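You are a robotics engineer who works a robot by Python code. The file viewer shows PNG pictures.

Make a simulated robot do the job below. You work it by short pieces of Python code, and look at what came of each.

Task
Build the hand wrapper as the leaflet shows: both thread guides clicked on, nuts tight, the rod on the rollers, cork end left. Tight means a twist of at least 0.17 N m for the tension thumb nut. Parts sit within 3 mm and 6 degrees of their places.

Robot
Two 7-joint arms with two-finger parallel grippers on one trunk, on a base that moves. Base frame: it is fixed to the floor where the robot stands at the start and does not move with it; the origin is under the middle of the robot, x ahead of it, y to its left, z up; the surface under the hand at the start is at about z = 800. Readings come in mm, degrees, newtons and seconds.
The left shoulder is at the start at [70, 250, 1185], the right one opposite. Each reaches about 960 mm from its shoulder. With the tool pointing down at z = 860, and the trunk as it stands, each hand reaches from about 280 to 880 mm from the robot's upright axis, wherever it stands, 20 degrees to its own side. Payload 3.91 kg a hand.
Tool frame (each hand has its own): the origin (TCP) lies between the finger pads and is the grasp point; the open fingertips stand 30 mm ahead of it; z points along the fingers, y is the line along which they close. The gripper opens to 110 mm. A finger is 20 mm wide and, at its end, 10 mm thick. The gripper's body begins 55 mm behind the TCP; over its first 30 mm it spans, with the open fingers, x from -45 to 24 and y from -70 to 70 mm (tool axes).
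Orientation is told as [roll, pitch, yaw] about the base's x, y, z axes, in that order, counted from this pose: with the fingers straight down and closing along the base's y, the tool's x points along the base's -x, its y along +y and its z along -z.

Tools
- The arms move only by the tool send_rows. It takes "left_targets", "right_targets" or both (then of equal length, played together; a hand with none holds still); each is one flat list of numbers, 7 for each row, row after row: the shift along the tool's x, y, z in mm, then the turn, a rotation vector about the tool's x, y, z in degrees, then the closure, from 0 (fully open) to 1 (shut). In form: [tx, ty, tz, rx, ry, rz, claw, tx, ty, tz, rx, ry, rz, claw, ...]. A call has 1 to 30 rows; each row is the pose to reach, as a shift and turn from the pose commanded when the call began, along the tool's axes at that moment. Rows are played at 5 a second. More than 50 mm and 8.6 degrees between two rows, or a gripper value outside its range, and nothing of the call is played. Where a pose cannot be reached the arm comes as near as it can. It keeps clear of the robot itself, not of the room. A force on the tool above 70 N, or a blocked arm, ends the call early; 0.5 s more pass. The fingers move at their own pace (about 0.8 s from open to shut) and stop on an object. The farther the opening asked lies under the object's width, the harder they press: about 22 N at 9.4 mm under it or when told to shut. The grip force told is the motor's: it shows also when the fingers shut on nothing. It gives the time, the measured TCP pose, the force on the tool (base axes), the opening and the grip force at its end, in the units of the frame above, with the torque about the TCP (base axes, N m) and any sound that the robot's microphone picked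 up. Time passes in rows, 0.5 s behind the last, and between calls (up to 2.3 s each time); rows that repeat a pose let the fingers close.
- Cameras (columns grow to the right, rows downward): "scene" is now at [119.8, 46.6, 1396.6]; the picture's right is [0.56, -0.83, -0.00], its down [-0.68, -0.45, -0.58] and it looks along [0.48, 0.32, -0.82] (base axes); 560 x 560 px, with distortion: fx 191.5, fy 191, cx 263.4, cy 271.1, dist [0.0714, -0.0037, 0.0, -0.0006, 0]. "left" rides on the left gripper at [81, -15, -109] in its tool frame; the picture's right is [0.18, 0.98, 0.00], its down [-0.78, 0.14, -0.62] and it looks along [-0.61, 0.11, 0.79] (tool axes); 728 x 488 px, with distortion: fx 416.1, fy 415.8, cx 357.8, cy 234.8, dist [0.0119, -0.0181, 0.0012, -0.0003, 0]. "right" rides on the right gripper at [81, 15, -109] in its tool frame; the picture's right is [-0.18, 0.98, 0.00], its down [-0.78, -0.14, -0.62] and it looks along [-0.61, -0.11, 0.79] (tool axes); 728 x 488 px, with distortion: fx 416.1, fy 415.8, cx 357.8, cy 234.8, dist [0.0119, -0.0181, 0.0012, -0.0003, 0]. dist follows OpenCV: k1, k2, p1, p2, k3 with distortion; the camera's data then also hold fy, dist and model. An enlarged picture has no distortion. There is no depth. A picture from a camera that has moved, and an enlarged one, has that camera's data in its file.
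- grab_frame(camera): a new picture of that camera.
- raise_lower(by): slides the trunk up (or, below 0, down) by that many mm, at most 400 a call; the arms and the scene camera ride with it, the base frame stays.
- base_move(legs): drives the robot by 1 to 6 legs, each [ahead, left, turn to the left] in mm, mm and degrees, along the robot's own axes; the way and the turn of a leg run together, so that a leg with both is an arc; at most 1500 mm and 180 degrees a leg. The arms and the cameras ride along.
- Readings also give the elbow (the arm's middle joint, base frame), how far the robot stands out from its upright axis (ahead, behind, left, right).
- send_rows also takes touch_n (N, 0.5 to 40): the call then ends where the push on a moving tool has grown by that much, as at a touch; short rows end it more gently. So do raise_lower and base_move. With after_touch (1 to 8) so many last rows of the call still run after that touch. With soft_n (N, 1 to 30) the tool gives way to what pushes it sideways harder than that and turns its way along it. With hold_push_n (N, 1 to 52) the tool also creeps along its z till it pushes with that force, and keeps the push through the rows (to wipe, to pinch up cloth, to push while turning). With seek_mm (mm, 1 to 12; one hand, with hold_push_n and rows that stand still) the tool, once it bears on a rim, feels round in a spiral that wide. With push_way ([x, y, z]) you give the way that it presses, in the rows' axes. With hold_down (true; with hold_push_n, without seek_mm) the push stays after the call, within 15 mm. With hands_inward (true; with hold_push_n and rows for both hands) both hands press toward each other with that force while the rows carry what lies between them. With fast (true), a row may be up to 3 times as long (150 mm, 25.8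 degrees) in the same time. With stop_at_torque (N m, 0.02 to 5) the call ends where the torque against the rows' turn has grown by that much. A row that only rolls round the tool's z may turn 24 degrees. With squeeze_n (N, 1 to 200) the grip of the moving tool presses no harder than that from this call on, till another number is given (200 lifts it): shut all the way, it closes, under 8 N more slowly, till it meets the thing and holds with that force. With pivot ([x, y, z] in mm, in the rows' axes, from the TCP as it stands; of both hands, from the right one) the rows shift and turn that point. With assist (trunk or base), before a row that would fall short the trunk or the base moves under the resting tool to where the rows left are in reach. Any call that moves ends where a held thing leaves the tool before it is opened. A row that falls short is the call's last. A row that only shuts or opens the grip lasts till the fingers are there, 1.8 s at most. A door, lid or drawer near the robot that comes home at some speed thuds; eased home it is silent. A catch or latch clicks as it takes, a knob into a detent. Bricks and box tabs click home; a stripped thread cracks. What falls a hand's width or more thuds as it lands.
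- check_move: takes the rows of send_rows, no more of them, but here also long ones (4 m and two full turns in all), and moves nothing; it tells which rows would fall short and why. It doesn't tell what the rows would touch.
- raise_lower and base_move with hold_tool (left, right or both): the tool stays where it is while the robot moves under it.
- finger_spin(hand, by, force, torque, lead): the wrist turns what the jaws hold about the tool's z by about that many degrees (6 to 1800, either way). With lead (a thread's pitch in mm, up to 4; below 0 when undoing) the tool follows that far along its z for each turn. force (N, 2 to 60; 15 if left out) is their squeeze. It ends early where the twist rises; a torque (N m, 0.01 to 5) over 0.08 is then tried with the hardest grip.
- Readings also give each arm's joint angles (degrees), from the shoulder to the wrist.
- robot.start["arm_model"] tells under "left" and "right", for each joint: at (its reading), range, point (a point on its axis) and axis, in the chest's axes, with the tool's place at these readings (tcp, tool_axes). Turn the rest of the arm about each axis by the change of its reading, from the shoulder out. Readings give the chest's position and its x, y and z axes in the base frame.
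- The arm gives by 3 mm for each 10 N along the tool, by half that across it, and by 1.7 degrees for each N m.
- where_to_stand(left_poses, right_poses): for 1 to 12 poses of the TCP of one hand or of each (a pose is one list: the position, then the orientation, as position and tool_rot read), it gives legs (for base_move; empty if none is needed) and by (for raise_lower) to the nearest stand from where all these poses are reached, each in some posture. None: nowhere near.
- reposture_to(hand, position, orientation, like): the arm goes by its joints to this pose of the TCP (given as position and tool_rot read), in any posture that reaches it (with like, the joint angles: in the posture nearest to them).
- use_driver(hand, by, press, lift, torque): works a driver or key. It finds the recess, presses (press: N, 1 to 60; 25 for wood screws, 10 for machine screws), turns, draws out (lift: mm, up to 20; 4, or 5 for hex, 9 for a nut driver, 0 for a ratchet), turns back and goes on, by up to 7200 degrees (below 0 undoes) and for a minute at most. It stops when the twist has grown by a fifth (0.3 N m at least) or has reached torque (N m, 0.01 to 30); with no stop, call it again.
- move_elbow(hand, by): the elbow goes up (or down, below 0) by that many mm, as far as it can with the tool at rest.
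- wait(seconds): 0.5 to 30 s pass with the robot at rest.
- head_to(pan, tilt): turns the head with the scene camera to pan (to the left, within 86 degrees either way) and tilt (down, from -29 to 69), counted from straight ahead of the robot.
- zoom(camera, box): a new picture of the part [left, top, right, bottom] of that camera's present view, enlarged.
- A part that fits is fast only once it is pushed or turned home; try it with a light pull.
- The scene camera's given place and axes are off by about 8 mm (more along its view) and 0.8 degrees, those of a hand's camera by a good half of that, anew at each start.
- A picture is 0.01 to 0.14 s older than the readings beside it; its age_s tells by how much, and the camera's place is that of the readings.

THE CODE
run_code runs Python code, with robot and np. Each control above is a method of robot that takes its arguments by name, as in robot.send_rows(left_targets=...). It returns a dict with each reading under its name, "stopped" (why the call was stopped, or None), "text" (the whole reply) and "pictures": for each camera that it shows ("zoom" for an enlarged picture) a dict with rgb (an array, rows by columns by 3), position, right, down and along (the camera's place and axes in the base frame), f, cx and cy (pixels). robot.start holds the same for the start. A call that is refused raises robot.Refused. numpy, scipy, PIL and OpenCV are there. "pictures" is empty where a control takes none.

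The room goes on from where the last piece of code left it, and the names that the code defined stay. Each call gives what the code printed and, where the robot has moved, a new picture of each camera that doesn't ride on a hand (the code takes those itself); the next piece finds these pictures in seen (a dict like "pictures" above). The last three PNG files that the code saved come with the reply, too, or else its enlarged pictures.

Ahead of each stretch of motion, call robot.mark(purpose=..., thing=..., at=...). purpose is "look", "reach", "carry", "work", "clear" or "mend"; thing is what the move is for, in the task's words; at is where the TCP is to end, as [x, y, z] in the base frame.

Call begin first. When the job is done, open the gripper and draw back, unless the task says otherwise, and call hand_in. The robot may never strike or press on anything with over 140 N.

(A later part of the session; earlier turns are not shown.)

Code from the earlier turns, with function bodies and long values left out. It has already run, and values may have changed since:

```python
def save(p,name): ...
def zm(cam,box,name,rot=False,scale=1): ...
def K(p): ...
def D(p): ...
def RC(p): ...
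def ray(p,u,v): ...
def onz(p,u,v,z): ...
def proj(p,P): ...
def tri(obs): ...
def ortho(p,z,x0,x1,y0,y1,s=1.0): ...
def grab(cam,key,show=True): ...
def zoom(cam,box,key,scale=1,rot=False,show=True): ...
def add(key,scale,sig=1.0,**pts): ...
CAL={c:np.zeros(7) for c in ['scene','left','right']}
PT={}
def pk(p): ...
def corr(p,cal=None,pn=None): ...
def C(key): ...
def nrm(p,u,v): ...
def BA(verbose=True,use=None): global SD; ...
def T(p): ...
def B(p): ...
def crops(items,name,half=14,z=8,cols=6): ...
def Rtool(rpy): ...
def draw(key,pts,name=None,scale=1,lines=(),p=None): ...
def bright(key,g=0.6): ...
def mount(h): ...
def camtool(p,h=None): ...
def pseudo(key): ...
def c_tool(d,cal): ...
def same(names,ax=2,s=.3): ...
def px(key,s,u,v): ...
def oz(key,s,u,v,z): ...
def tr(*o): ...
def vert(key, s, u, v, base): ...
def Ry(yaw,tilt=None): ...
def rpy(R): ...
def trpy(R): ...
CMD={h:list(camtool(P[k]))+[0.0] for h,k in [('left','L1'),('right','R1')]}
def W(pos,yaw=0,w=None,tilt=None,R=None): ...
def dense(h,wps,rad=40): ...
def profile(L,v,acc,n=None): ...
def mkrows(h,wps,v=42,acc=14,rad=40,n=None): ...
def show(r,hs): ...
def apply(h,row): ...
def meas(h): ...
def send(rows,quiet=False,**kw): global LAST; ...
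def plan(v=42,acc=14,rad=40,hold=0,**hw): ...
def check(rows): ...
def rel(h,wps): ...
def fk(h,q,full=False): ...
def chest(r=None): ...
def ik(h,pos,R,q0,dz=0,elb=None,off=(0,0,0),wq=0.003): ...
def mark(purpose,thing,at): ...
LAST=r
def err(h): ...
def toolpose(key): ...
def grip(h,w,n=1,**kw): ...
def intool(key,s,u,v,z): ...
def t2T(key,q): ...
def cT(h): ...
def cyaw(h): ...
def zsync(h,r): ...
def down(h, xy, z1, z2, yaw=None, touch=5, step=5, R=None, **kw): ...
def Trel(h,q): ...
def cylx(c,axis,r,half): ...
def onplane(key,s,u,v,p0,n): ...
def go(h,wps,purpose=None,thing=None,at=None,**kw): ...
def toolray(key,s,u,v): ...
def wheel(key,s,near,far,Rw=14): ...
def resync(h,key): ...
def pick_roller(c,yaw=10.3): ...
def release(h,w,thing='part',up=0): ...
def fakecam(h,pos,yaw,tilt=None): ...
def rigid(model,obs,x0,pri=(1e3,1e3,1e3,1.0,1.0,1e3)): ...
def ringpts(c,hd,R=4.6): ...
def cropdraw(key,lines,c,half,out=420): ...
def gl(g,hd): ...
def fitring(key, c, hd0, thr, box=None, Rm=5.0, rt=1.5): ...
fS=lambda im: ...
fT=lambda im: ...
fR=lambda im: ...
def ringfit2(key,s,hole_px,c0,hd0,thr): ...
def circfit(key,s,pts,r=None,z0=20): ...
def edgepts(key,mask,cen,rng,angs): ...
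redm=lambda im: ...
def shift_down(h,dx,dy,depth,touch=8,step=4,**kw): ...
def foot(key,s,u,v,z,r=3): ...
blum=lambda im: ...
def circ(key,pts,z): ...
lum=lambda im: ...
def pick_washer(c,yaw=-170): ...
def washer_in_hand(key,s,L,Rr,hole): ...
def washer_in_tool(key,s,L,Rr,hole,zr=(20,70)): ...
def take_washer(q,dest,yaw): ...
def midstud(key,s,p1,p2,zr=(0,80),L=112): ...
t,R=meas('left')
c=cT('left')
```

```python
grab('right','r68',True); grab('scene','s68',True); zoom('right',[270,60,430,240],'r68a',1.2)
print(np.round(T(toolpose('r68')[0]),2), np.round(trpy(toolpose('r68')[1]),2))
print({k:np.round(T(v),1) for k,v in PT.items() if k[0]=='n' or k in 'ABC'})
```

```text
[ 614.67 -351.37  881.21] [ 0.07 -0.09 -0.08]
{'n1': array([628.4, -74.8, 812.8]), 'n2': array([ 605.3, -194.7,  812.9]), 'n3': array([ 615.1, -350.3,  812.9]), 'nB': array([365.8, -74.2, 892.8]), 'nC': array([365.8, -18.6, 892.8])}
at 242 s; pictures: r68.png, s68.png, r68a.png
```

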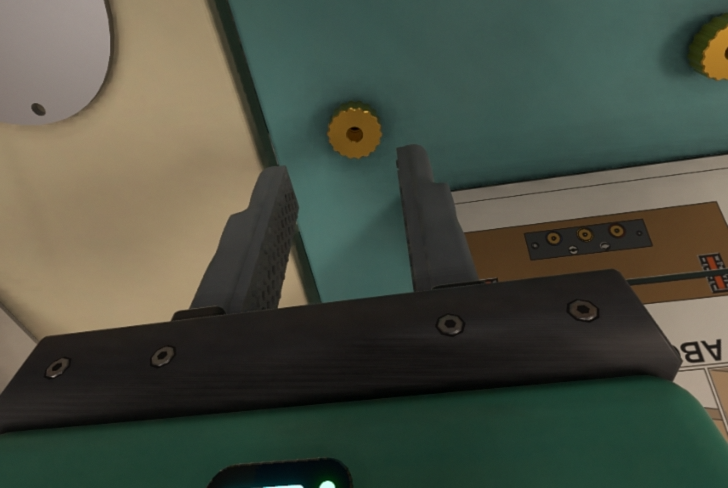

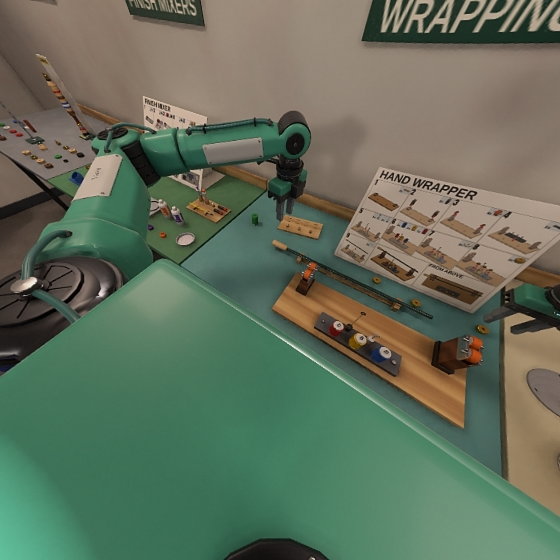

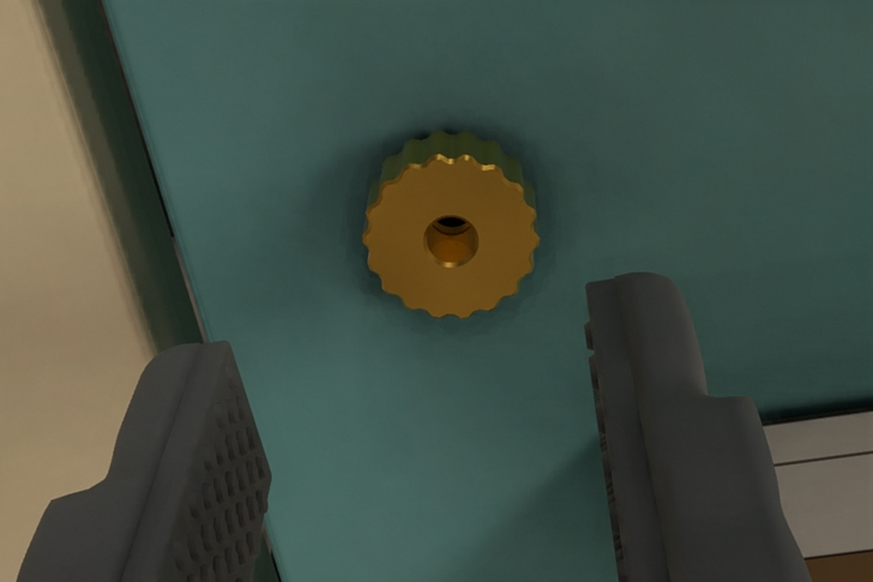

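```python
for z in (811,812,813,814):
    h=oz('r68a',1.2,451,241,z); L=oz('r68a',1.2,362,238,z); Rr=oz('r68a',1.2,540,240,z)
    print(z,np.round(h,2),np.round(np.linalg.norm(L-Rr),2), np.round(intool('r68a',1.2,451,241,toolpose('r68a')[0][2]-z),2))
print(CAL)
print(LAST['text'])
```

```text
811 [ 615.87 -349.3   811.  ] 25.19 [-1.08  1.98 70.21]
812 [ 615.43 -349.21  812.  ] 25.05 [-0.64  2.08 69.21]
813 [ 614.99 -349.11  813.  ] 24.91 [-0.2   2.17 68.21]
814 [ 614.54 -349.02  814.  ] 24.77 [ 0.24  2.27 67.21]
{'scene': array([-0.16, -0.45,  0.34, -0.78,  8.56, -0.36, -0.  ]), 'left': array([-0.18,  0.01,  0.29, -0.09,  0.45,  9.77,  0.  ]), 'right': array([ 0.08, -0.29, -0.33,  4.89,  1.38,  1.48, -0.  ])}
clock: 241.6
left_position: [412.6, 509.7, 1002.1]
left_tool_rot: [0.0, 0.2, -77.9]
left_ft_force: [-0.1, -0.9, -0.3]
left_wrist_torque: [0.01, 0.01, 0.0]
left_grip_width: 34.7
left_grip_force: 0.1
left_joint angles: [86.2, 52.4, -81.9, 105.9, 88.8, -95.7, -47.2]
left_elbow: [82.4, 676.2, 1158.6]
right_position: [695.8, -49.3, 879.4]
right_tool_rot: [0.2, -0.1, 22.6]
right_ft_force: [0.4, 0.1, -0.5]
right_wrist_torque: [0.01, 0.0, 0.0]
right_grip_width: 40.0
right_grip_force: 0.1
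right_joint angles: [81.5, 54.7, -92.8, 93.0, -95.6, 80.3, -141.2]
right_elbow: [501.7, -360.7, 1137.4]
left joints allow a turn about the tool's z of: [120.0, -220.0]
trunk travel left (down, up): [-608.0, 332.0]
robot x, y, heading: [-7.9, 38.1, 22.6]
stands out: [670.0, 290.0, 631.0, 639.0]
chest position: [-2.5, 39.8, 1173.1]
chest axes: [[0.9232, 0.3844, -0.004], [-0.3844, 0.9232, 0.0002], [0.0037, 0.0014, 1.0]]
head pan, tilt: [33.8, 54.4]
at 242 s; pictures: none, as the robot has not moved
```

```python
resync('right','r68a')
r=go('right',[W([615.0,-348.7,860],0,36),W([615.0,-348.7,835.0],0,36)],'reach','thumb nut',v=25,acc=10,rad=8)
zoom('right',[290,100,430,230],'r69a',1.2)
print(np.round(T(toolpose('r69a')[0]),2), np.round(trpy(toolpose('r69a')[1]),2))
```

```text
resync by [-0.82 -0.76  1.21] PN None
right pos [ 616.8 -350.6  833.4] rot [ 0.2  0.  -0.1] cmd [ 615.  -348.7  835. ] F [ 0.6 -0.8  0. ] M [0.01 0.01 0.01] w 36.0 0.1 J [  78   53  -94   91  -98   76 -141] elb [ 321 -558 1115]
t 242.7 stopped: None chest z 1173.1 {"right joints allow a turn about the tool's z of": [310.0, -30.0]}
  camTCP [ 615.6 -350.2  834.6] [ 0.12 -0.04 -0.06]
[ 615.55 -350.24  834.63] [ 0.12 -0.04 -0.06]
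at 243 s; pictures: scene, r69a.png
```

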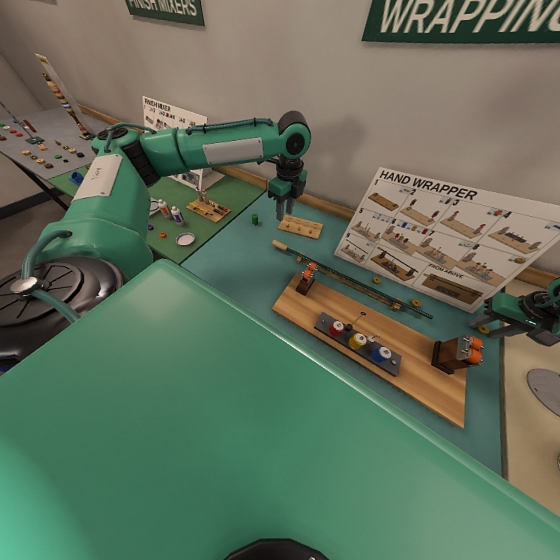

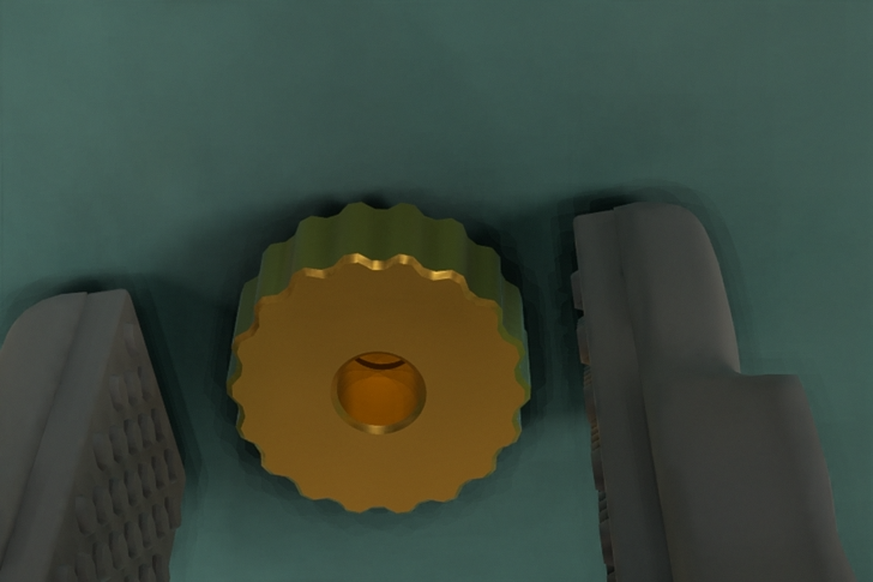

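```python
for z in (19,20,21,22,23,24):
    h=intool('r69a',1.2,378,392,z); L=intool('r69a',1.2,227,388,z+.4); Rr=intool('r69a',1.2,531,393,z+.4)
    print(z,np.round(h,2),np.round(np.linalg.norm(L-Rr),2))
# triangulate the hole from the two heights
def trir(obs):
    A=np.zeros((3,3)); b=np.zeros(3)
    for key,s,u,v in obs:
        t,R=toolpose(key); o=t2T(key,intool(key,s,u,v,0)); d=t2T(key,intool(key,s,u,v,50))-o; d/=np.linalg.norm(d); M=np.eye(3)-np.outer(d,d); A+=M; b+=M@o
    return np.linalg.solve(A,b)
print(trir([('r68a',1.2,451,241),('r69a',1.2,378,392)]))
# fingertip corners
print(intool('r69a',1.2,575,214,30), intool('r69a',1.2,128,290,30))
for zt in (21,22,23):
    f=intool('r69a',1.2,403,255,zt+.5)
    zb=min(np.arange(25,40,.05),key=lambda z:np.linalg.norm(intool('r69a',1.2,402,203,z)[:2]-f[:2])); print(zt,f,zb)
```

```text
19 [ 2.18  0.56 19.  ] 24.29
20 [ 1.59  0.42 20.  ] 24.48
21 [ 0.99  0.27 21.  ] 24.67
22 [ 0.4   0.12 22.  ] 24.86
23 [-0.2  -0.02 23.  ] 25.05
24 [-0.79 -0.17 24.  ] 25.24
[ 614.1  -349.36  814.68]
[ 9.35 17.91 30.  ] [  8.97 -19.67  30.  ]
21 [12.44  4.48 21.5 ] 30.500000000000078
22 [11.93  4.36 22.5 ] 31.600000000000094
23 [11.43  4.25 23.5 ] 32.650000000000105
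at 243 s; pictures: none, as the robot has not moved
```

```python
resync('right','r69a')
mark('reach','thumb nut',cT('right'))
r=grip('right',0,squeeze_n=20)
zoom('right',[290,100,430,230],'r70a',1.2)
```

```text
resync by [ 0.55 -1.54 -0.37] PN None
right pos [ 616.5 -350.5  832.5] rot [ 0.1  0.1 -0.1] cmd [ 615.6 -350.2  834.6] F [ 0.2  0.2 -0.8] M [-0.01  0.02 -0.04] w 22.8 22.0 J [  78   53  -94   91  -98   76 -141] elb [ 321 -558 1115]
t 243.3 stopped: None chest z 1173.1 {"right joints allow a turn about the tool's z of": [310.0, -30.0]}
  camTCP [ 615.1 -349.8  834.6] [ 0.13 -0.01 -0.05]
at 243 s; pictures: scene, r70a.png
```

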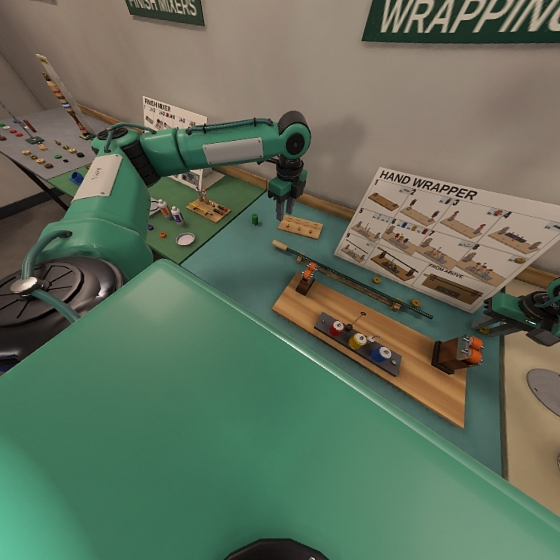

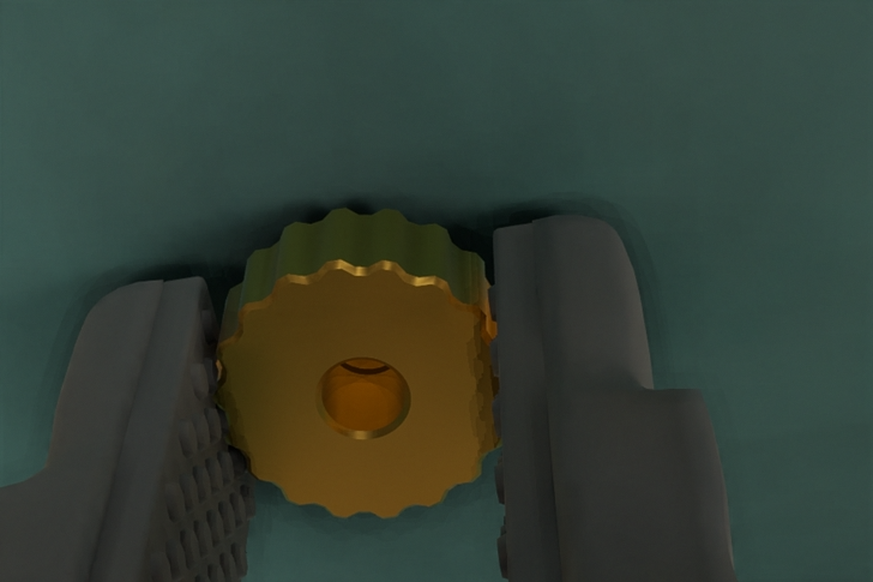

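```python
for z in (21,22,23): print(intool('r70a',1.2,364,398,z))
print({k:np.round(T(PT[k]),1) for k in PT if k.startswith(('s','n','d'))})
r=go('right',[W([615.2,-349.8,900],0),W([590,-320,990],0),W([420,-175,990],0),W([366.3,-130.8,985],0),W([366.3,-130.8,964],0)],'carry','thumb nut',rad=35)
zoom('right',[290,70,430,200],'r71a',1.2); grab('right','r71')
```

```text
[ 0.63 -0.96 21.  ]
[ 0.04 -1.11 22.  ]
[-0.56 -1.27 23.  ]
{'stB': array([434.2, 332.9, 869.7]), 'stC': array([489.7, 337.5, 869.7]), 'n1': array([628.4, -74.8, 812.8]), 'n2': array([ 605.3, -194.7,  812.9]), 'n3': array([ 615.1, -350.3,  812.9]), 'stA': array([378.3, 328.4, 869.9]), 'sLNL': array([430.2, 132.2, 838.2]), 'sLNR': array([430.3,  96.6, 838.2]), 'sLNLb': array([430.2, 132.2, 823.5]), 'sLNRb': array([430.4,  96.6, 823.5]), 'sRNL': array([ 428.8, -247.7,  838.3]), 'sRNR': array([ 428.9, -283.2,  838.3]), 'sRNLb': array([ 428.8, -247.6,  823.6]), 'sRNRb': array([ 428.8, -283.1,  823.5]), 'dL': array([376.2,  16.8, 843. ]), 'dR': array([ 375.5, -166.8,  843. ]), 'nB': array([365.8, -74.2, 892.8]), 'nC': array([365.8, -18.6, 892.8])}
right pos [ 367.4 -129.8  963.1] rot [ 0.1  0.1 -0.1] cmd [ 366.3 -130.8  964. ] F [-1.2 -0.1 -0.9] M [ 0.01 -0.    0.01] w 22.8 21.7 J [ 87  41 -91 138 -93  90 -84] elb [ 382 -503 1157]
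t 246.4 stopped: None chest z 1171.1 {"right joints allow a turn about the tool's z of": [250.0, -80.0]}
  camTCP [ 366.7 -129.5  963.2] [0.06 0.01 0.1 ]
at 246 s; pictures: scene, r71a.png, r71.png
```

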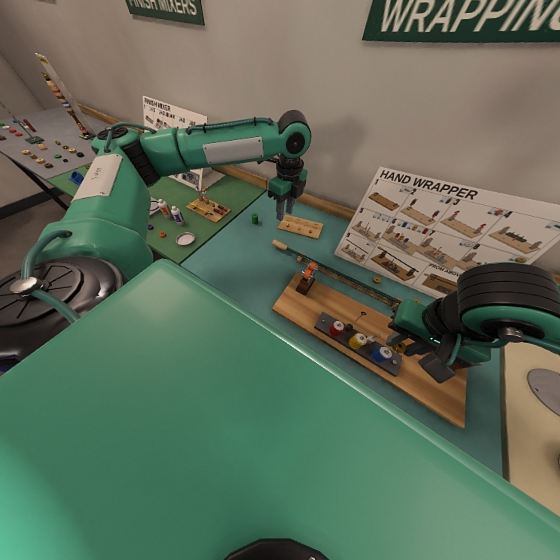

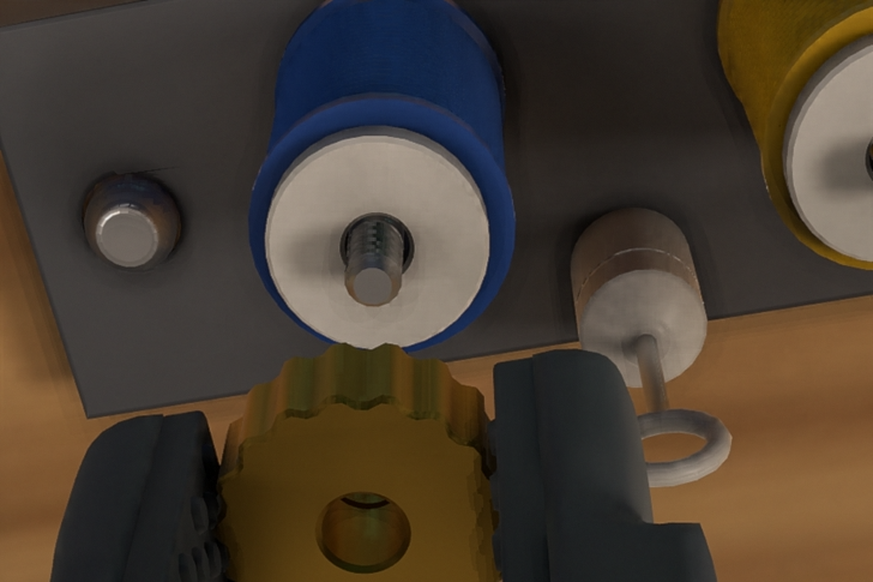

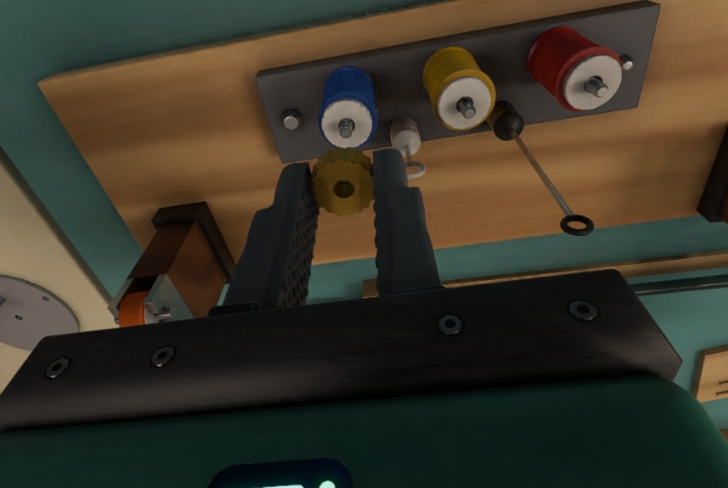

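```python
zoom('right',[410,50,530,160],'r71b',1.2); zoom('right',[540,35,660,145],'r71c',1.2)
```

```text
at 246 s; pictures: r71b.png, r71c.png
```

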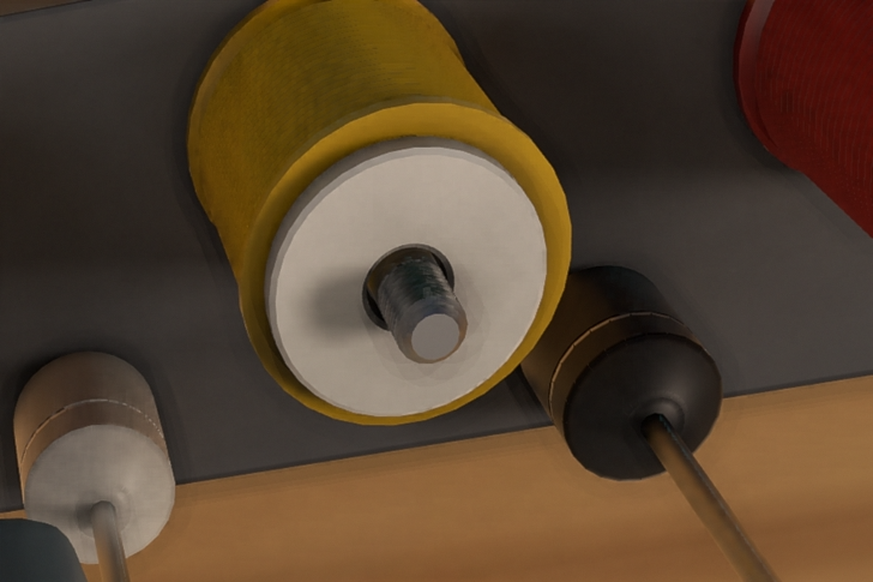

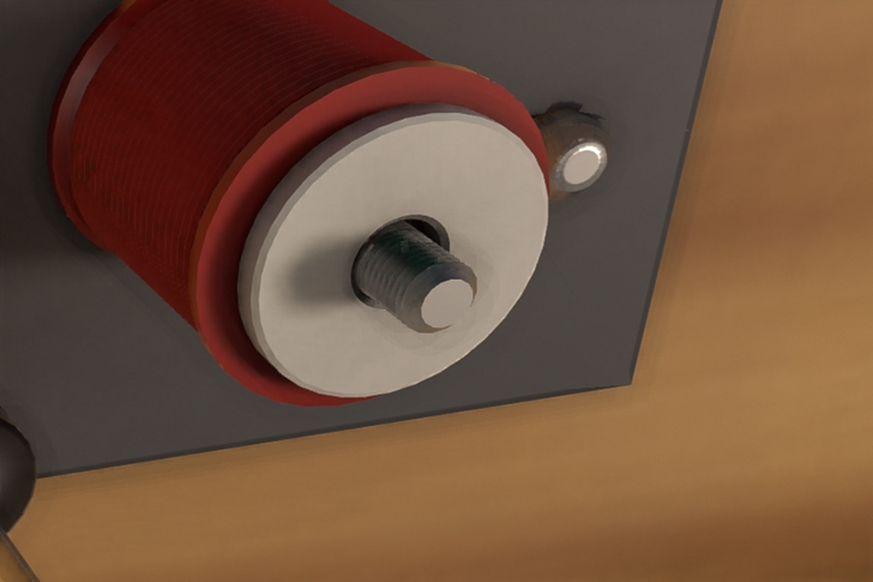

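```python
pa=('r71a',1.2,374,286); pb=('r71b',1.2,436,337); pc=('r71c',1.2,447,303)
t,R=toolpose('r71a'); print(T(t))
for z in (68,69,70,70.5,71,72,73):
    a,b,c=[intool(*p,z) for p in (pa,pb,pc)]
    print(z,np.round(a,2),np.round(b,2),np.round(c,2),round(np.linalg.norm(a-b),2),round(np.linalg.norm(c-b),2), np.round(t2T('r71a',a),1))
for z in (21,22,23): print(intool('r71a',1.2,363,532,z))
# washer diameter at A as a depth cue
for z in (80,81,82,83): print(z,np.linalg.norm(intool('r71a',1.2,265,238,z+.5)-intool('r71a',1.2,490,236,z+.5)))
```

```text
[ 366.66 -129.51  963.18]
68 [ 0.85 -1.53 68.  ] [ 0.68 53.63 68.  ] [  0.61 108.76  68.  ] 55.16 55.13 [ 365.8 -131.   895.2]
69 [ 0.41 -1.64 69.  ] [ 0.24 53.83 69.  ] [  0.17 109.27  69.  ] 55.47 55.44 [ 366.2 -131.1  894.2]
70 [-0.02 -1.76 70.  ] [-0.19 54.02 70.  ] [ -0.27 109.77  70.  ] 55.78 55.75 [ 366.7 -131.2  893.2]
70.5 [-0.24 -1.82 70.5 ] [-0.41 54.12 70.5 ] [ -0.49 110.03  70.5 ] 55.94 55.91 [ 366.9 -131.3  892.7]
71 [-0.46 -1.88 71.  ] [-0.63 54.22 71.  ] [ -0.71 110.28  71.  ] 56.1 56.06 [ 367.1 -131.3  892.2]
72 [-0.9  -1.99 72.  ] [-1.07 54.41 72.  ] [ -1.15 110.79  72.  ] 56.41 56.38 [ 367.6 -131.4  891.2]
73 [-1.33 -2.11 73.  ] [-1.51 54.61 73.  ] [ -1.58 111.3   73.  ] 56.72 56.69 [ 368.  -131.5  890.2]
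[ 0.65 -1.04 21.  ]
[ 0.05 -1.19 22.  ]
[-0.54 -1.35 23.  ]
80 23.934706189112596
81 24.06135818720116
82 24.188010185289734
83 24.314662183378303
at 246 s; pictures: none, as the robot has not moved
```

```python
resync('right','r71a')
p=Trel('right',[-0.35,-0.64,34.0]); print(p)
r=go('right',[W([p[0],p[1],p[2]+12],0),W(p,0)],'carry','thumb nut',v=20,acc=8,rad=3)
zoom('right',[290,100,430,230],'r72a',1.2); grab('right','r72',False)
q=C('r72')
for n,pt in dict(B=[366.9,-75.3,892.7],C=[366.9,-19.3,892.7]).items(): print(n,proj(q,B(pt)))
uv=proj(q,B([366.9,-75.3,892.7]))[0]; zoom('right',[int(uv[0])-60,int(uv[1])-55,int(uv[0])+60,int(uv[1])+55],'r72b',1.2)
uv=proj(q,B([366.9,-19.3,892.7]))[0]; zoom('right',[int(uv[0])-60,int(uv[1])-55,int(uv[0])+60,int(uv[1])+55],'r72c',1.2)
```

```text
resync by [ 0.36  1.29 -0.82] PN None
[ 367.01 -130.15  929.18]
right pos [ 366.8 -130.4  928.1] rot [ 0.1  0.1 -0.1] cmd [ 367.  -130.1  929.2] F [ 0.1 -0.1 -0.2] M [ 0.06 -0.02  0.01] w 22.8 21.5 J [ 84  42 -94 137 -99  88 -84] elb [ 380 -501 1135]
t 247.6 stopped: None chest z 1171.1 {"right joints allow a turn about the tool's z of": [260.0, -90.0]}
  camTCP [ 366.3 -129.4  928.3] [0.1  0.12 0.02]
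B [[488.49 149.82]]
C [[645.88 125.47]]
at 248 s; pictures: scene, r72a.png, r72b.png, r72c.png
```

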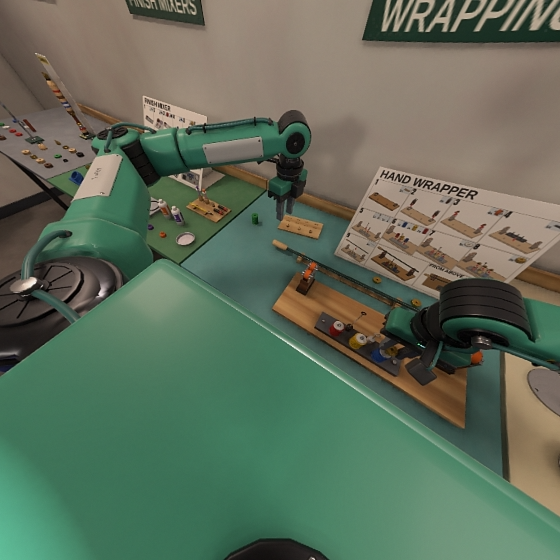

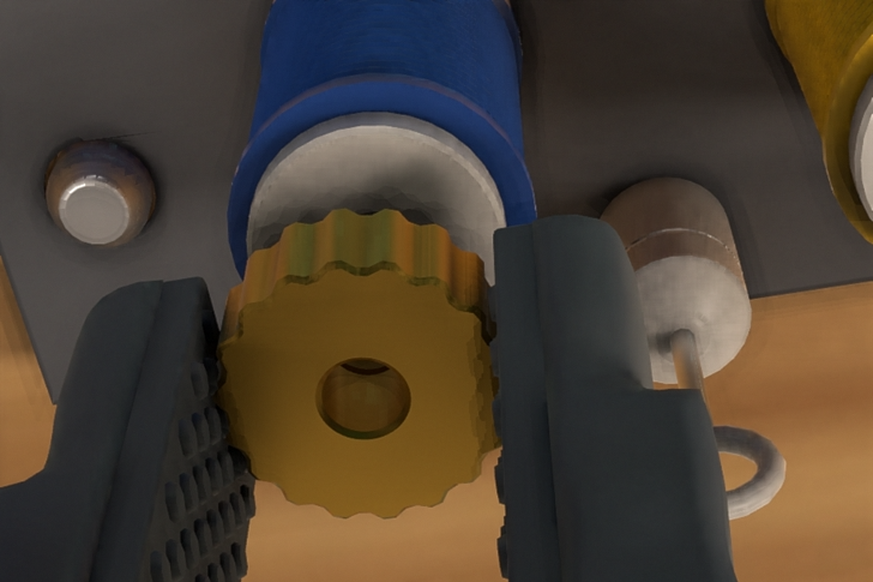

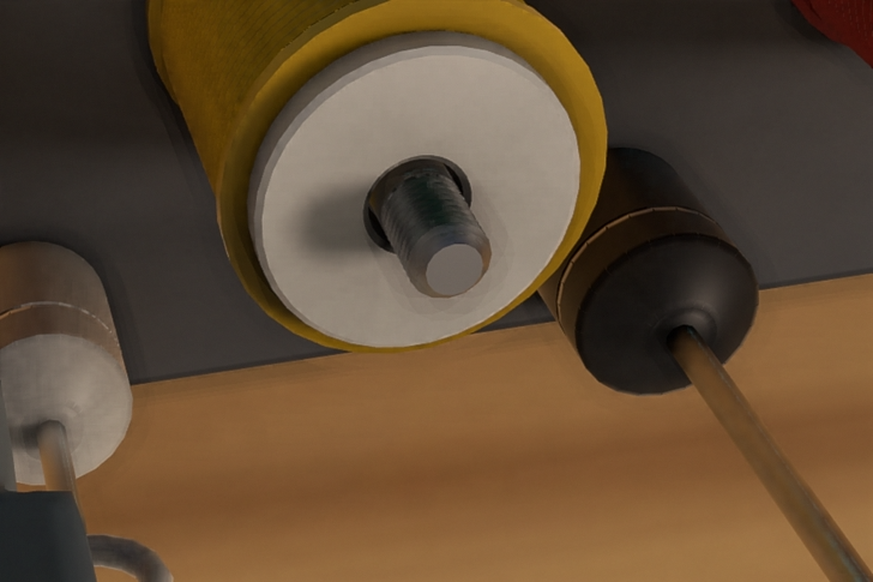

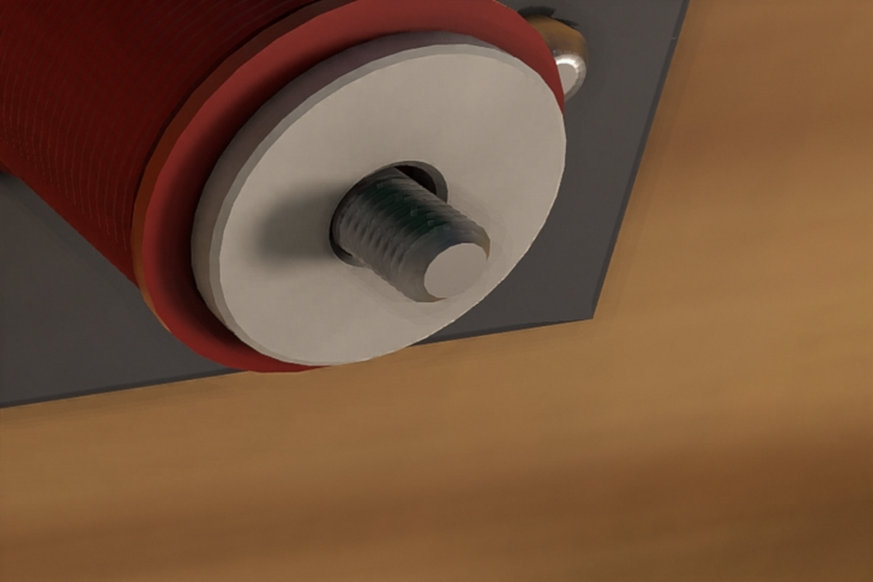

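```python
pb=('r72b',1.2,455,270); pc=('r72c',1.2,456,270)
for z in (34,35,35.5,36,37):
    b,c=[intool(*p,z) for p in (pb,pc)]
    print(z,np.round(2*b-c,2),np.round(b,2),np.round(c,2),round(np.linalg.norm(c-b),2))
# dowel as a second witness (offset from A measured in the previous picture)
d0=intool('r71a',1.2,127,237,70.7+49.7); a0=intool(*pa,70.7); print('dowel-A',d0-a0)
for z in (35.5,36): print(intool('r72a',1.2,95,212,z+49.7)-(d0-a0))
print(intool('r72a',1.2,363,398,22))
```

```text
34 [ 2.06 -0.34 34.  ] [ 1.99 54.67 34.  ] [  1.93 109.68  34.  ] 55.01
35 [ 1.53 -0.48 35.  ] [ 1.46 54.92 35.  ] [  1.39 110.32  35.  ] 55.4
35.5 [ 1.26 -0.55 35.5 ] [ 1.2  55.04 35.5 ] [  1.13 110.64  35.5 ] 55.59
36 [ 1.   -0.62 36.  ] [ 0.93 55.17 36.  ] [  0.86 110.95  36.  ] 55.79
37 [ 0.47 -0.76 37.  ] [ 0.4  55.42 37.  ] [  0.33 111.59  37.  ] 56.17
dowel-A [ -9.54 -35.88  49.7 ]
[ 1.27 -0.23 35.5 ]
[ 1.05 -0.38 36.  ]
[ 0.05 -1.19 22.  ]
at 248 s; pictures: none, as the robot has not moved
```

```python
resync('right','r72a')
mark('carry','thumb nut',Trel('right',[0.8,0.5,6]))
r=shift_down('right',0.8,0.5,11,touch=4,step=1.5)
def lookBC(tag,pts=dict(b=[366.9,-75.3,892.7],c=[366.9,-19.3,892.7])):
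    zoom('right',[290,100,430,230],tag+'a',1.2); grab('right',tag,False); q=C(tag)
    for n,pt in pts.items():
        uv=proj(q,B(pt))[0]; zoom('right',[int(uv[0])-60,int(uv[1])-55,int(uv[0])+60,int(uv[1])+55],tag+n,1.2)
lookBC('r73')
```

```text
resync by [-0.74  0.77 -0.88] PN None
right pos [ 366.3 -130.1  919.3] rot [ 0.1  0.1 -0.1] cmd [ 365.5 -128.9  917.3] F [-0.2  0.4 -0.8] M [0.02 0.01 0.04] w 22.8 21.7 J [  83   42  -94  137 -101   88  -84] elb [ 379 -499 1127]
t 250.0 stopped: stopped in row 10 (right hand): the force on the tool changed by as much as was asked; the commanded pose now lies on the row's line, as far along as the tool got chest z 1171.0 {"right joints allow a turn about the tool's z of": [260.0, -90.0], 'stopped in row 10 (right hand)': "the force on the tool changed by as much as was asked; the commanded pose now lies on the row's line, as far along as the tool got"}
  camTCP [ 366.7 -130.1  920.5] [ 0.07 -0.08  0.04]
at 250 s; pictures: scene, r73a.png, r73b.png, r73c.png
```

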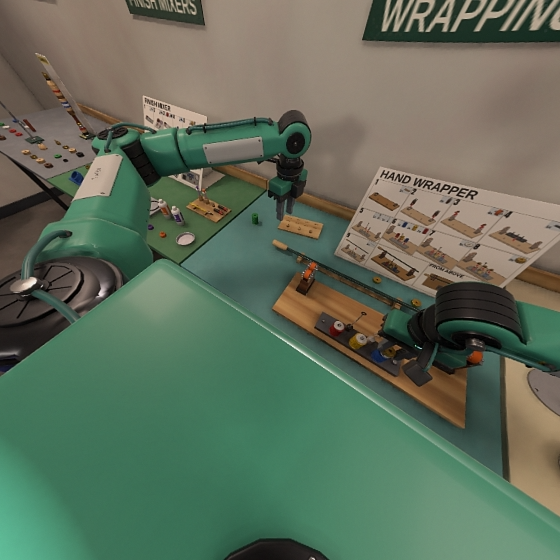

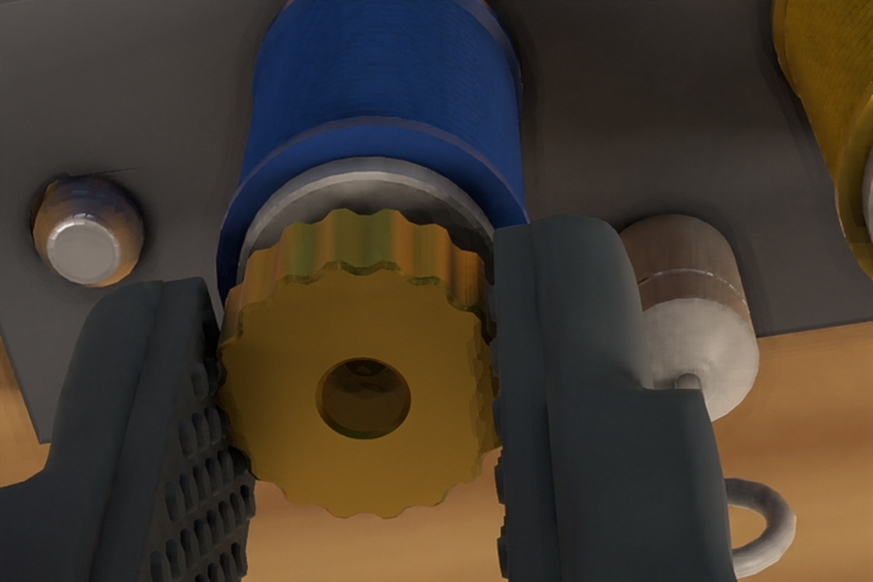

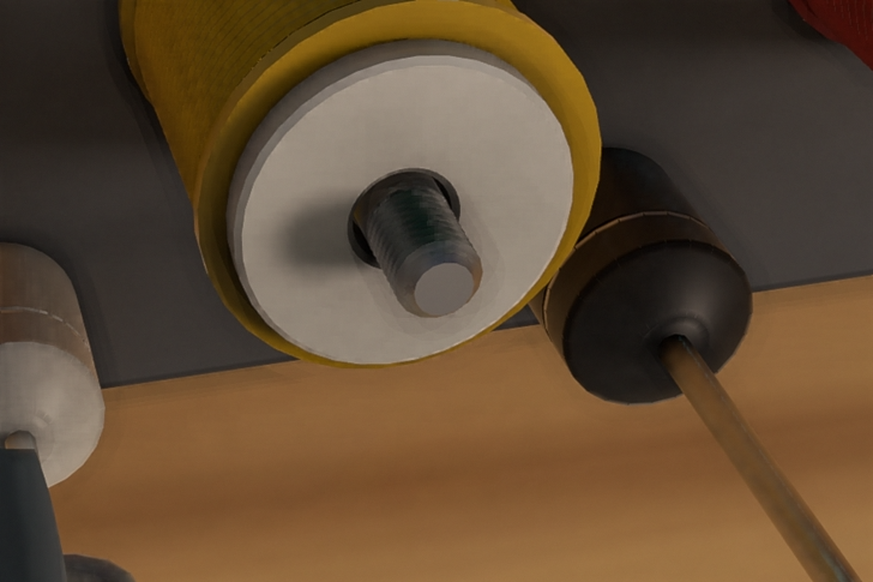

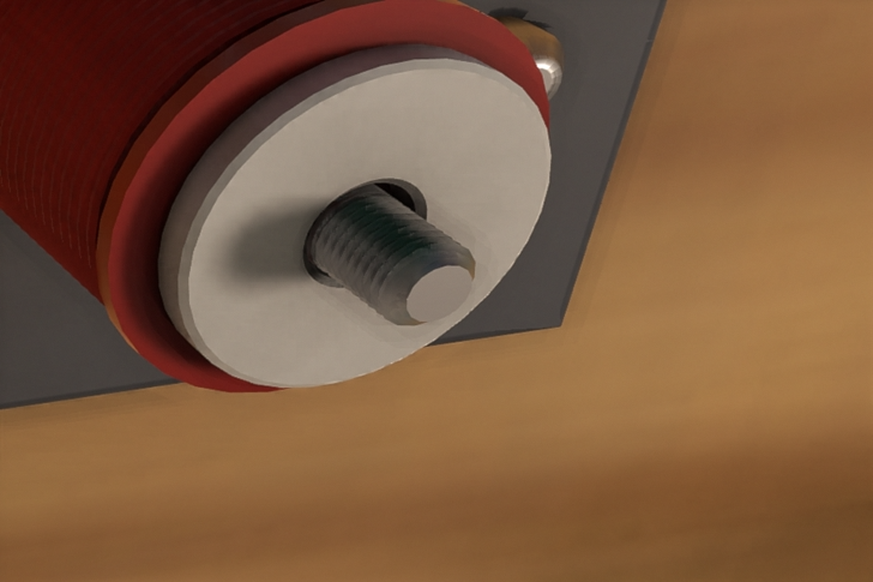

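```python
def est(pb,pc,k=-1,L=56,zr=(10,80)):
    z=min(np.arange(*zr,0.02),key=lambda z:abs(np.linalg.norm(intool(*pb,z)-intool(*pc,z))-L)); b,c=intool(*pb,z),intool(*pc,z); return b+k*(c-b)
print(est(('r73b',1.2,443,290),('r73c',1.2,440,294)))
print(intool('r73a',1.2,363,398,22))
print(LAST['text'])
```

```text
[ 0.5  -1.15 27.76]
[ 0.05 -1.19 22.  ]
clock: 250.0
left_position: [414.0, 511.2, 1000.1]
left_tool_rot: [0.0, 0.2, -77.9]
left_ft_force: [-0.5, -0.2, -0.9]
left_wrist_torque: [0.01, 0.01, -0.02]
left_grip_width: 34.7
left_grip_force: 0.1
left_joint angles: [86.3, 52.3, -81.8, 105.7, 88.9, -95.8, -47.3]
left_elbow: [82.7, 677.1, 1154.6]
right_position: [380.1, 59.4, 919.3]
right_tool_rot: [0.1, 0.1, 22.6]
right_ft_force: [-0.3, 0.3, -0.8]
right_wrist_torque: [0.01, 0.02, 0.04]
right_grip_width: 22.8
right_grip_force: 21.7
right_joint angles: [82.7, 41.6, -94.3, 136.9, -100.6, 87.7, -84.3]
right_elbow: [534.6, -275.8, 1127.2]
right joints allow a turn about the tool's z of: [260.0, -90.0]
trunk travel left (down, up): [-606.0, 334.0]
robot x, y, heading: [-7.9, 38.1, 22.6]
stands out: [630.0, 290.0, 631.0, 571.0]
chest position: [-3.9, 39.6, 1171.0]
chest axes: [[0.9232, 0.3844, -0.0037], [-0.3844, 0.9232, -0.0005], [0.0032, 0.0019, 1.0]]
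head pan, tilt: [33.8, 54.4]
stopped in row 10 (right hand): the force on the tool changed by as much as was asked; the commanded pose now lies on the row's line, as far along as the tool got
at 250 s; pictures: none, as the robot has not moved
```

```python
mark('work','thumb nut',Trel('right',[0,0,1]))
r=robot.finger_spin(hand='right',by=360,force=15,torque=0.24,lead=1); LAST=r
print(r['text'])
t,R=meas('right'); print(np.round(T(t),1),np.round(trpy(R),2))
zoom('right',[290,100,430,230],'r74a',1.2); grab('right','r74',True)
```

```text
clock: 266.7
left_position: [414.0, 511.2, 1000.1]
left_tool_rot: [0.0, 0.2, -77.9]
left_ft_force: [-0.2, 0.2, 0.4]
left_mean force: [-0.1, 0.2, 0.07]
left_wrist_torque: [-0.01, -0.01, 0.02]
left_grip_width: 34.7
left_grip_force: 0.0
left_joint angles: [86.2, 52.3, -81.9, 105.8, 88.9, -95.8, -47.3]
left_elbow: [81.5, 676.8, 1159.0]
right_position: [380.1, 60.4, 920.2]
right_tool_rot: [0.1, -0.1, -157.5]
right_ft_force: [-0.3, 0.2, -0.5]
right_mean force: [0.08, -0.12, -0.15]
right_wrist_torque: [0.02, -0.01, -0.01]
right_grip_width: 35.9
right_grip_force: 0.1
right_joint angles: [60.9, 39.4, -72.0, 136.9, -106.6, 105.0, 91.9]
right_elbow: [508.0, -277.1, 1020.6]
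trunk travel left (down, up): [-606.0, 334.0]
robot x, y, heading: [-7.9, 38.1, 22.6]
stands out: [630.0, 290.0, 631.0, 566.0]
chest position: [-4.7, 40.7, 1171.2]
chest axes: [[0.9232, 0.3844, -0.0036], [-0.3844, 0.9232, -0.0004], [0.0031, 0.0018, 1.0]]
head pan, tilt: [33.8, 54.4]
fingers rolled: 360.0
strokes: 3
[ 364.9 -129.6  920.4] [ -0.02  -0.15 179.89]
at 267 s; pictures: scene, r74a.png, r74.png
```

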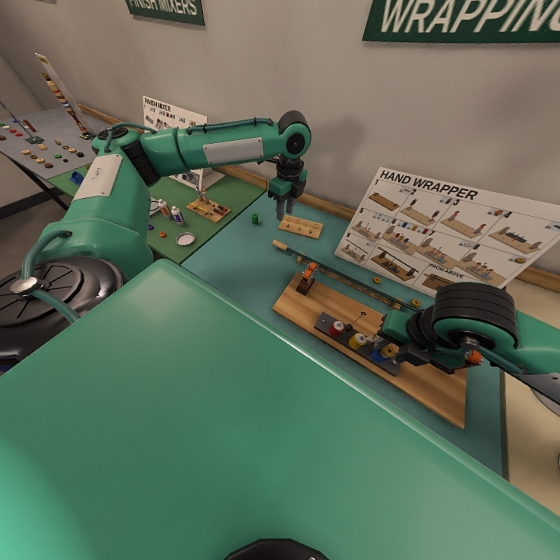

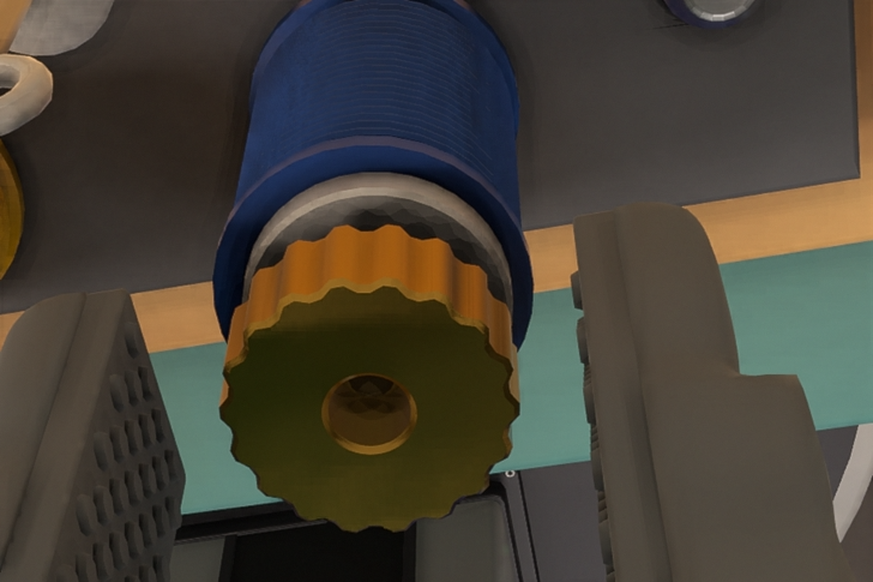

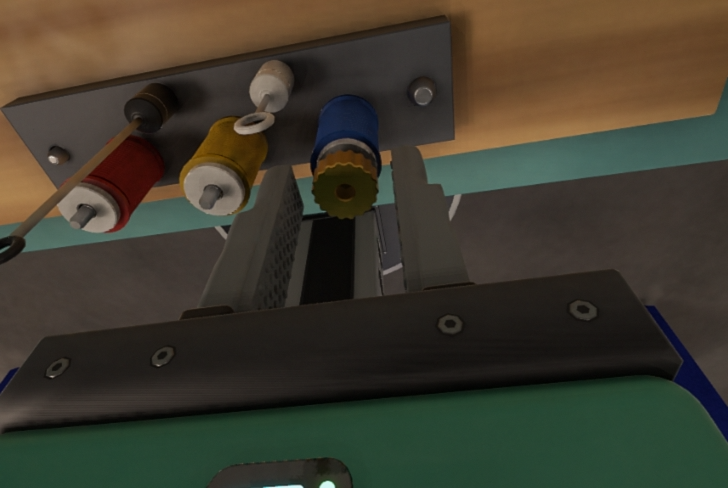

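```python
def lookP(tag,pts,half=(60,55),cam='right'):
    grab(cam,tag,False); q=C(tag)
    for n,pt in pts.items():
        uv=proj(q,B(pt))[0]; l=int(np.clip(uv[0]-half[0],0,728-2*half[0])); t_=int(np.clip(uv[1]-half[1],0,488-2*half[1]))
        zoom(cam,[l,t_,l+2*half[0],t_+2*half[1]],tag+n,1.2)
SB=[366.9,-75.3,892.7]; SC=[366.9,-19.3,892.7]; SA=[366.9,-131.3,892.7]
lookP('r74',dict(b=SB,c=SC))
zoom('scene',[355,325,405,375],'s74a',1.5)
```

```text
at 267 s; pictures: r74b.png, r74c.png, s74a.png
```

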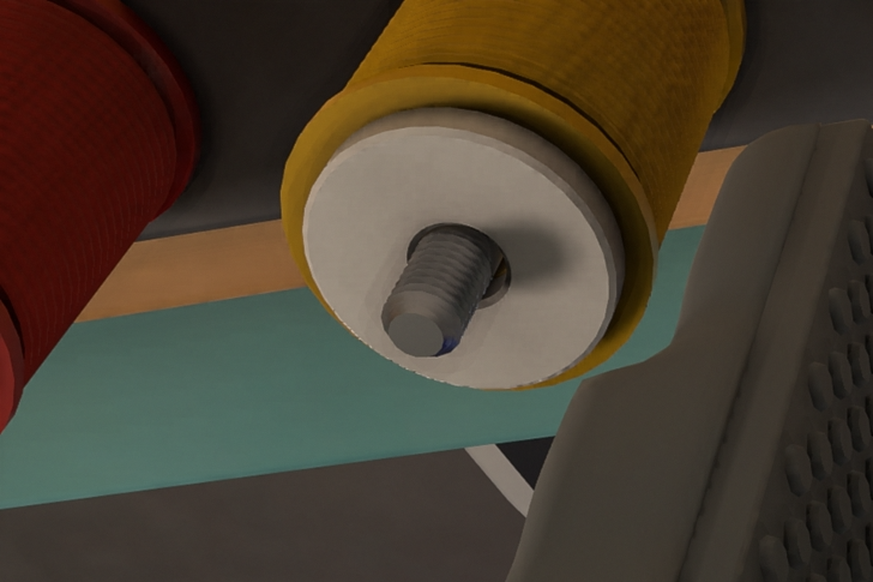

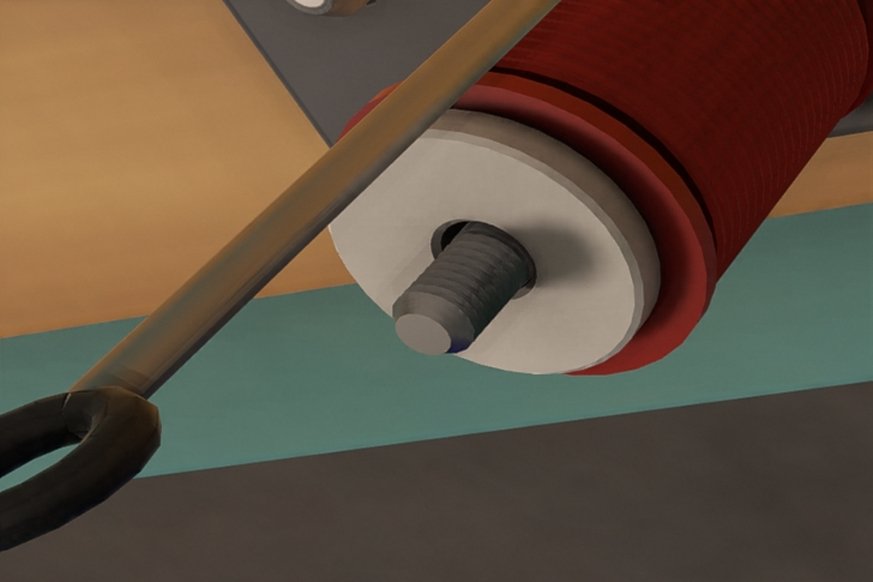

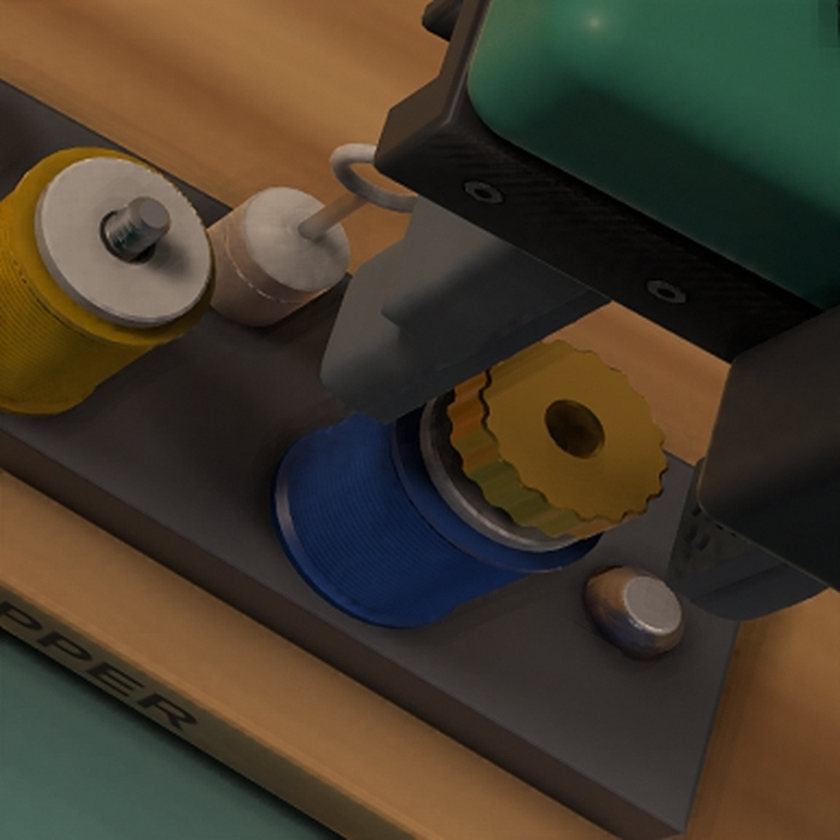

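```python
a=est(('r74b',1.2,415,335),('r74c',1.2,423,334)); print('stud A in tool',a)
for z in (21,22,23,24,25):
    print(z,np.round(intool('r74a',1.2,369,414,z),2), np.linalg.norm(intool('r74a',1.2,220,405,z+.4)-intool('r74a',1.2,520,408,z+.4)))
```

```text
stud A in tool [-1.02 -0.96 27.02]
21 [-0.93 -0.86 21.  ] 24.49384054561387
22 [-1.54 -1.01 22.  ] 24.68242865223001
23 [-2.15 -1.17 23.  ] 24.87101675884615
24 [-2.76 -1.32 24.  ] 25.05960486546229
25 [-3.37 -1.48 25.  ] 25.248192972078435
at 267 s; pictures: none, as the robot has not moved
```

```python
mark('work','thumb nut',[366,-130,915.5])
r=robot.finger_spin(hand='right',by=1800,force=15,torque=0.25,lead=1); LAST=r
print(r['text'])
t,R=meas('right'); print(np.round(T(t),1),np.round(trpy(R),2))
zoom('right',[290,100,430,230],'r75a',1.2); lookP('r75',dict(b=SB,c=SC))
```

```text
clock: 329.0
left_position: [414.0, 511.2, 1000.2]
left_tool_rot: [0.0, 0.2, -77.9]
left_ft_force: [-0.3, 0.3, 0.9]
left_mean force: [0.21, 0.17, 0.05]
left_wrist_torque: [-0.01, 0.04, 0.02]
left_grip_width: 34.7
left_grip_force: 0.0
left_joint angles: [86.2, 52.3, -81.9, 105.7, 88.8, -95.7, -47.3]
left_elbow: [81.5, 676.8, 1159.0]
right_position: [378.8, 59.3, 918.8]
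right_tool_rot: [0.7, -0.7, 142.4]
right_ft_force: [0.3, 0.6, 0.8]
right_mean force: [-0.25, -0.01, -0.61]
right_wrist_torque: [0.01, -0.03, 0.01]
right_grip_width: 36.2
right_grip_force: 0.0
right_joint angles: [48.3, 35.2, -58.9, 136.5, -110.7, 115.4, 147.7]
right_elbow: [474.8, -267.0, 960.3]
trunk travel left (down, up): [-607.0, 333.0]
robot x, y, heading: [-7.9, 38.1, 22.6]
stands out: [630.0, 290.0, 631.0, 548.0]
chest position: [-4.8, 40.8, 1171.6]
chest axes: [[0.9232, 0.3844, -0.0035], [-0.3844, 0.9232, -0.0005], [0.0031, 0.0018, 1.0]]
head pan, tilt: [33.8, 54.4]
fingers rolled: 1140.0
strokes: 7
[ 364.1 -129.5  918.5] [  0.68  -0.78 119.75]
at 329 s; pictures: scene, r75a.png, r75b.png, r75c.png
```

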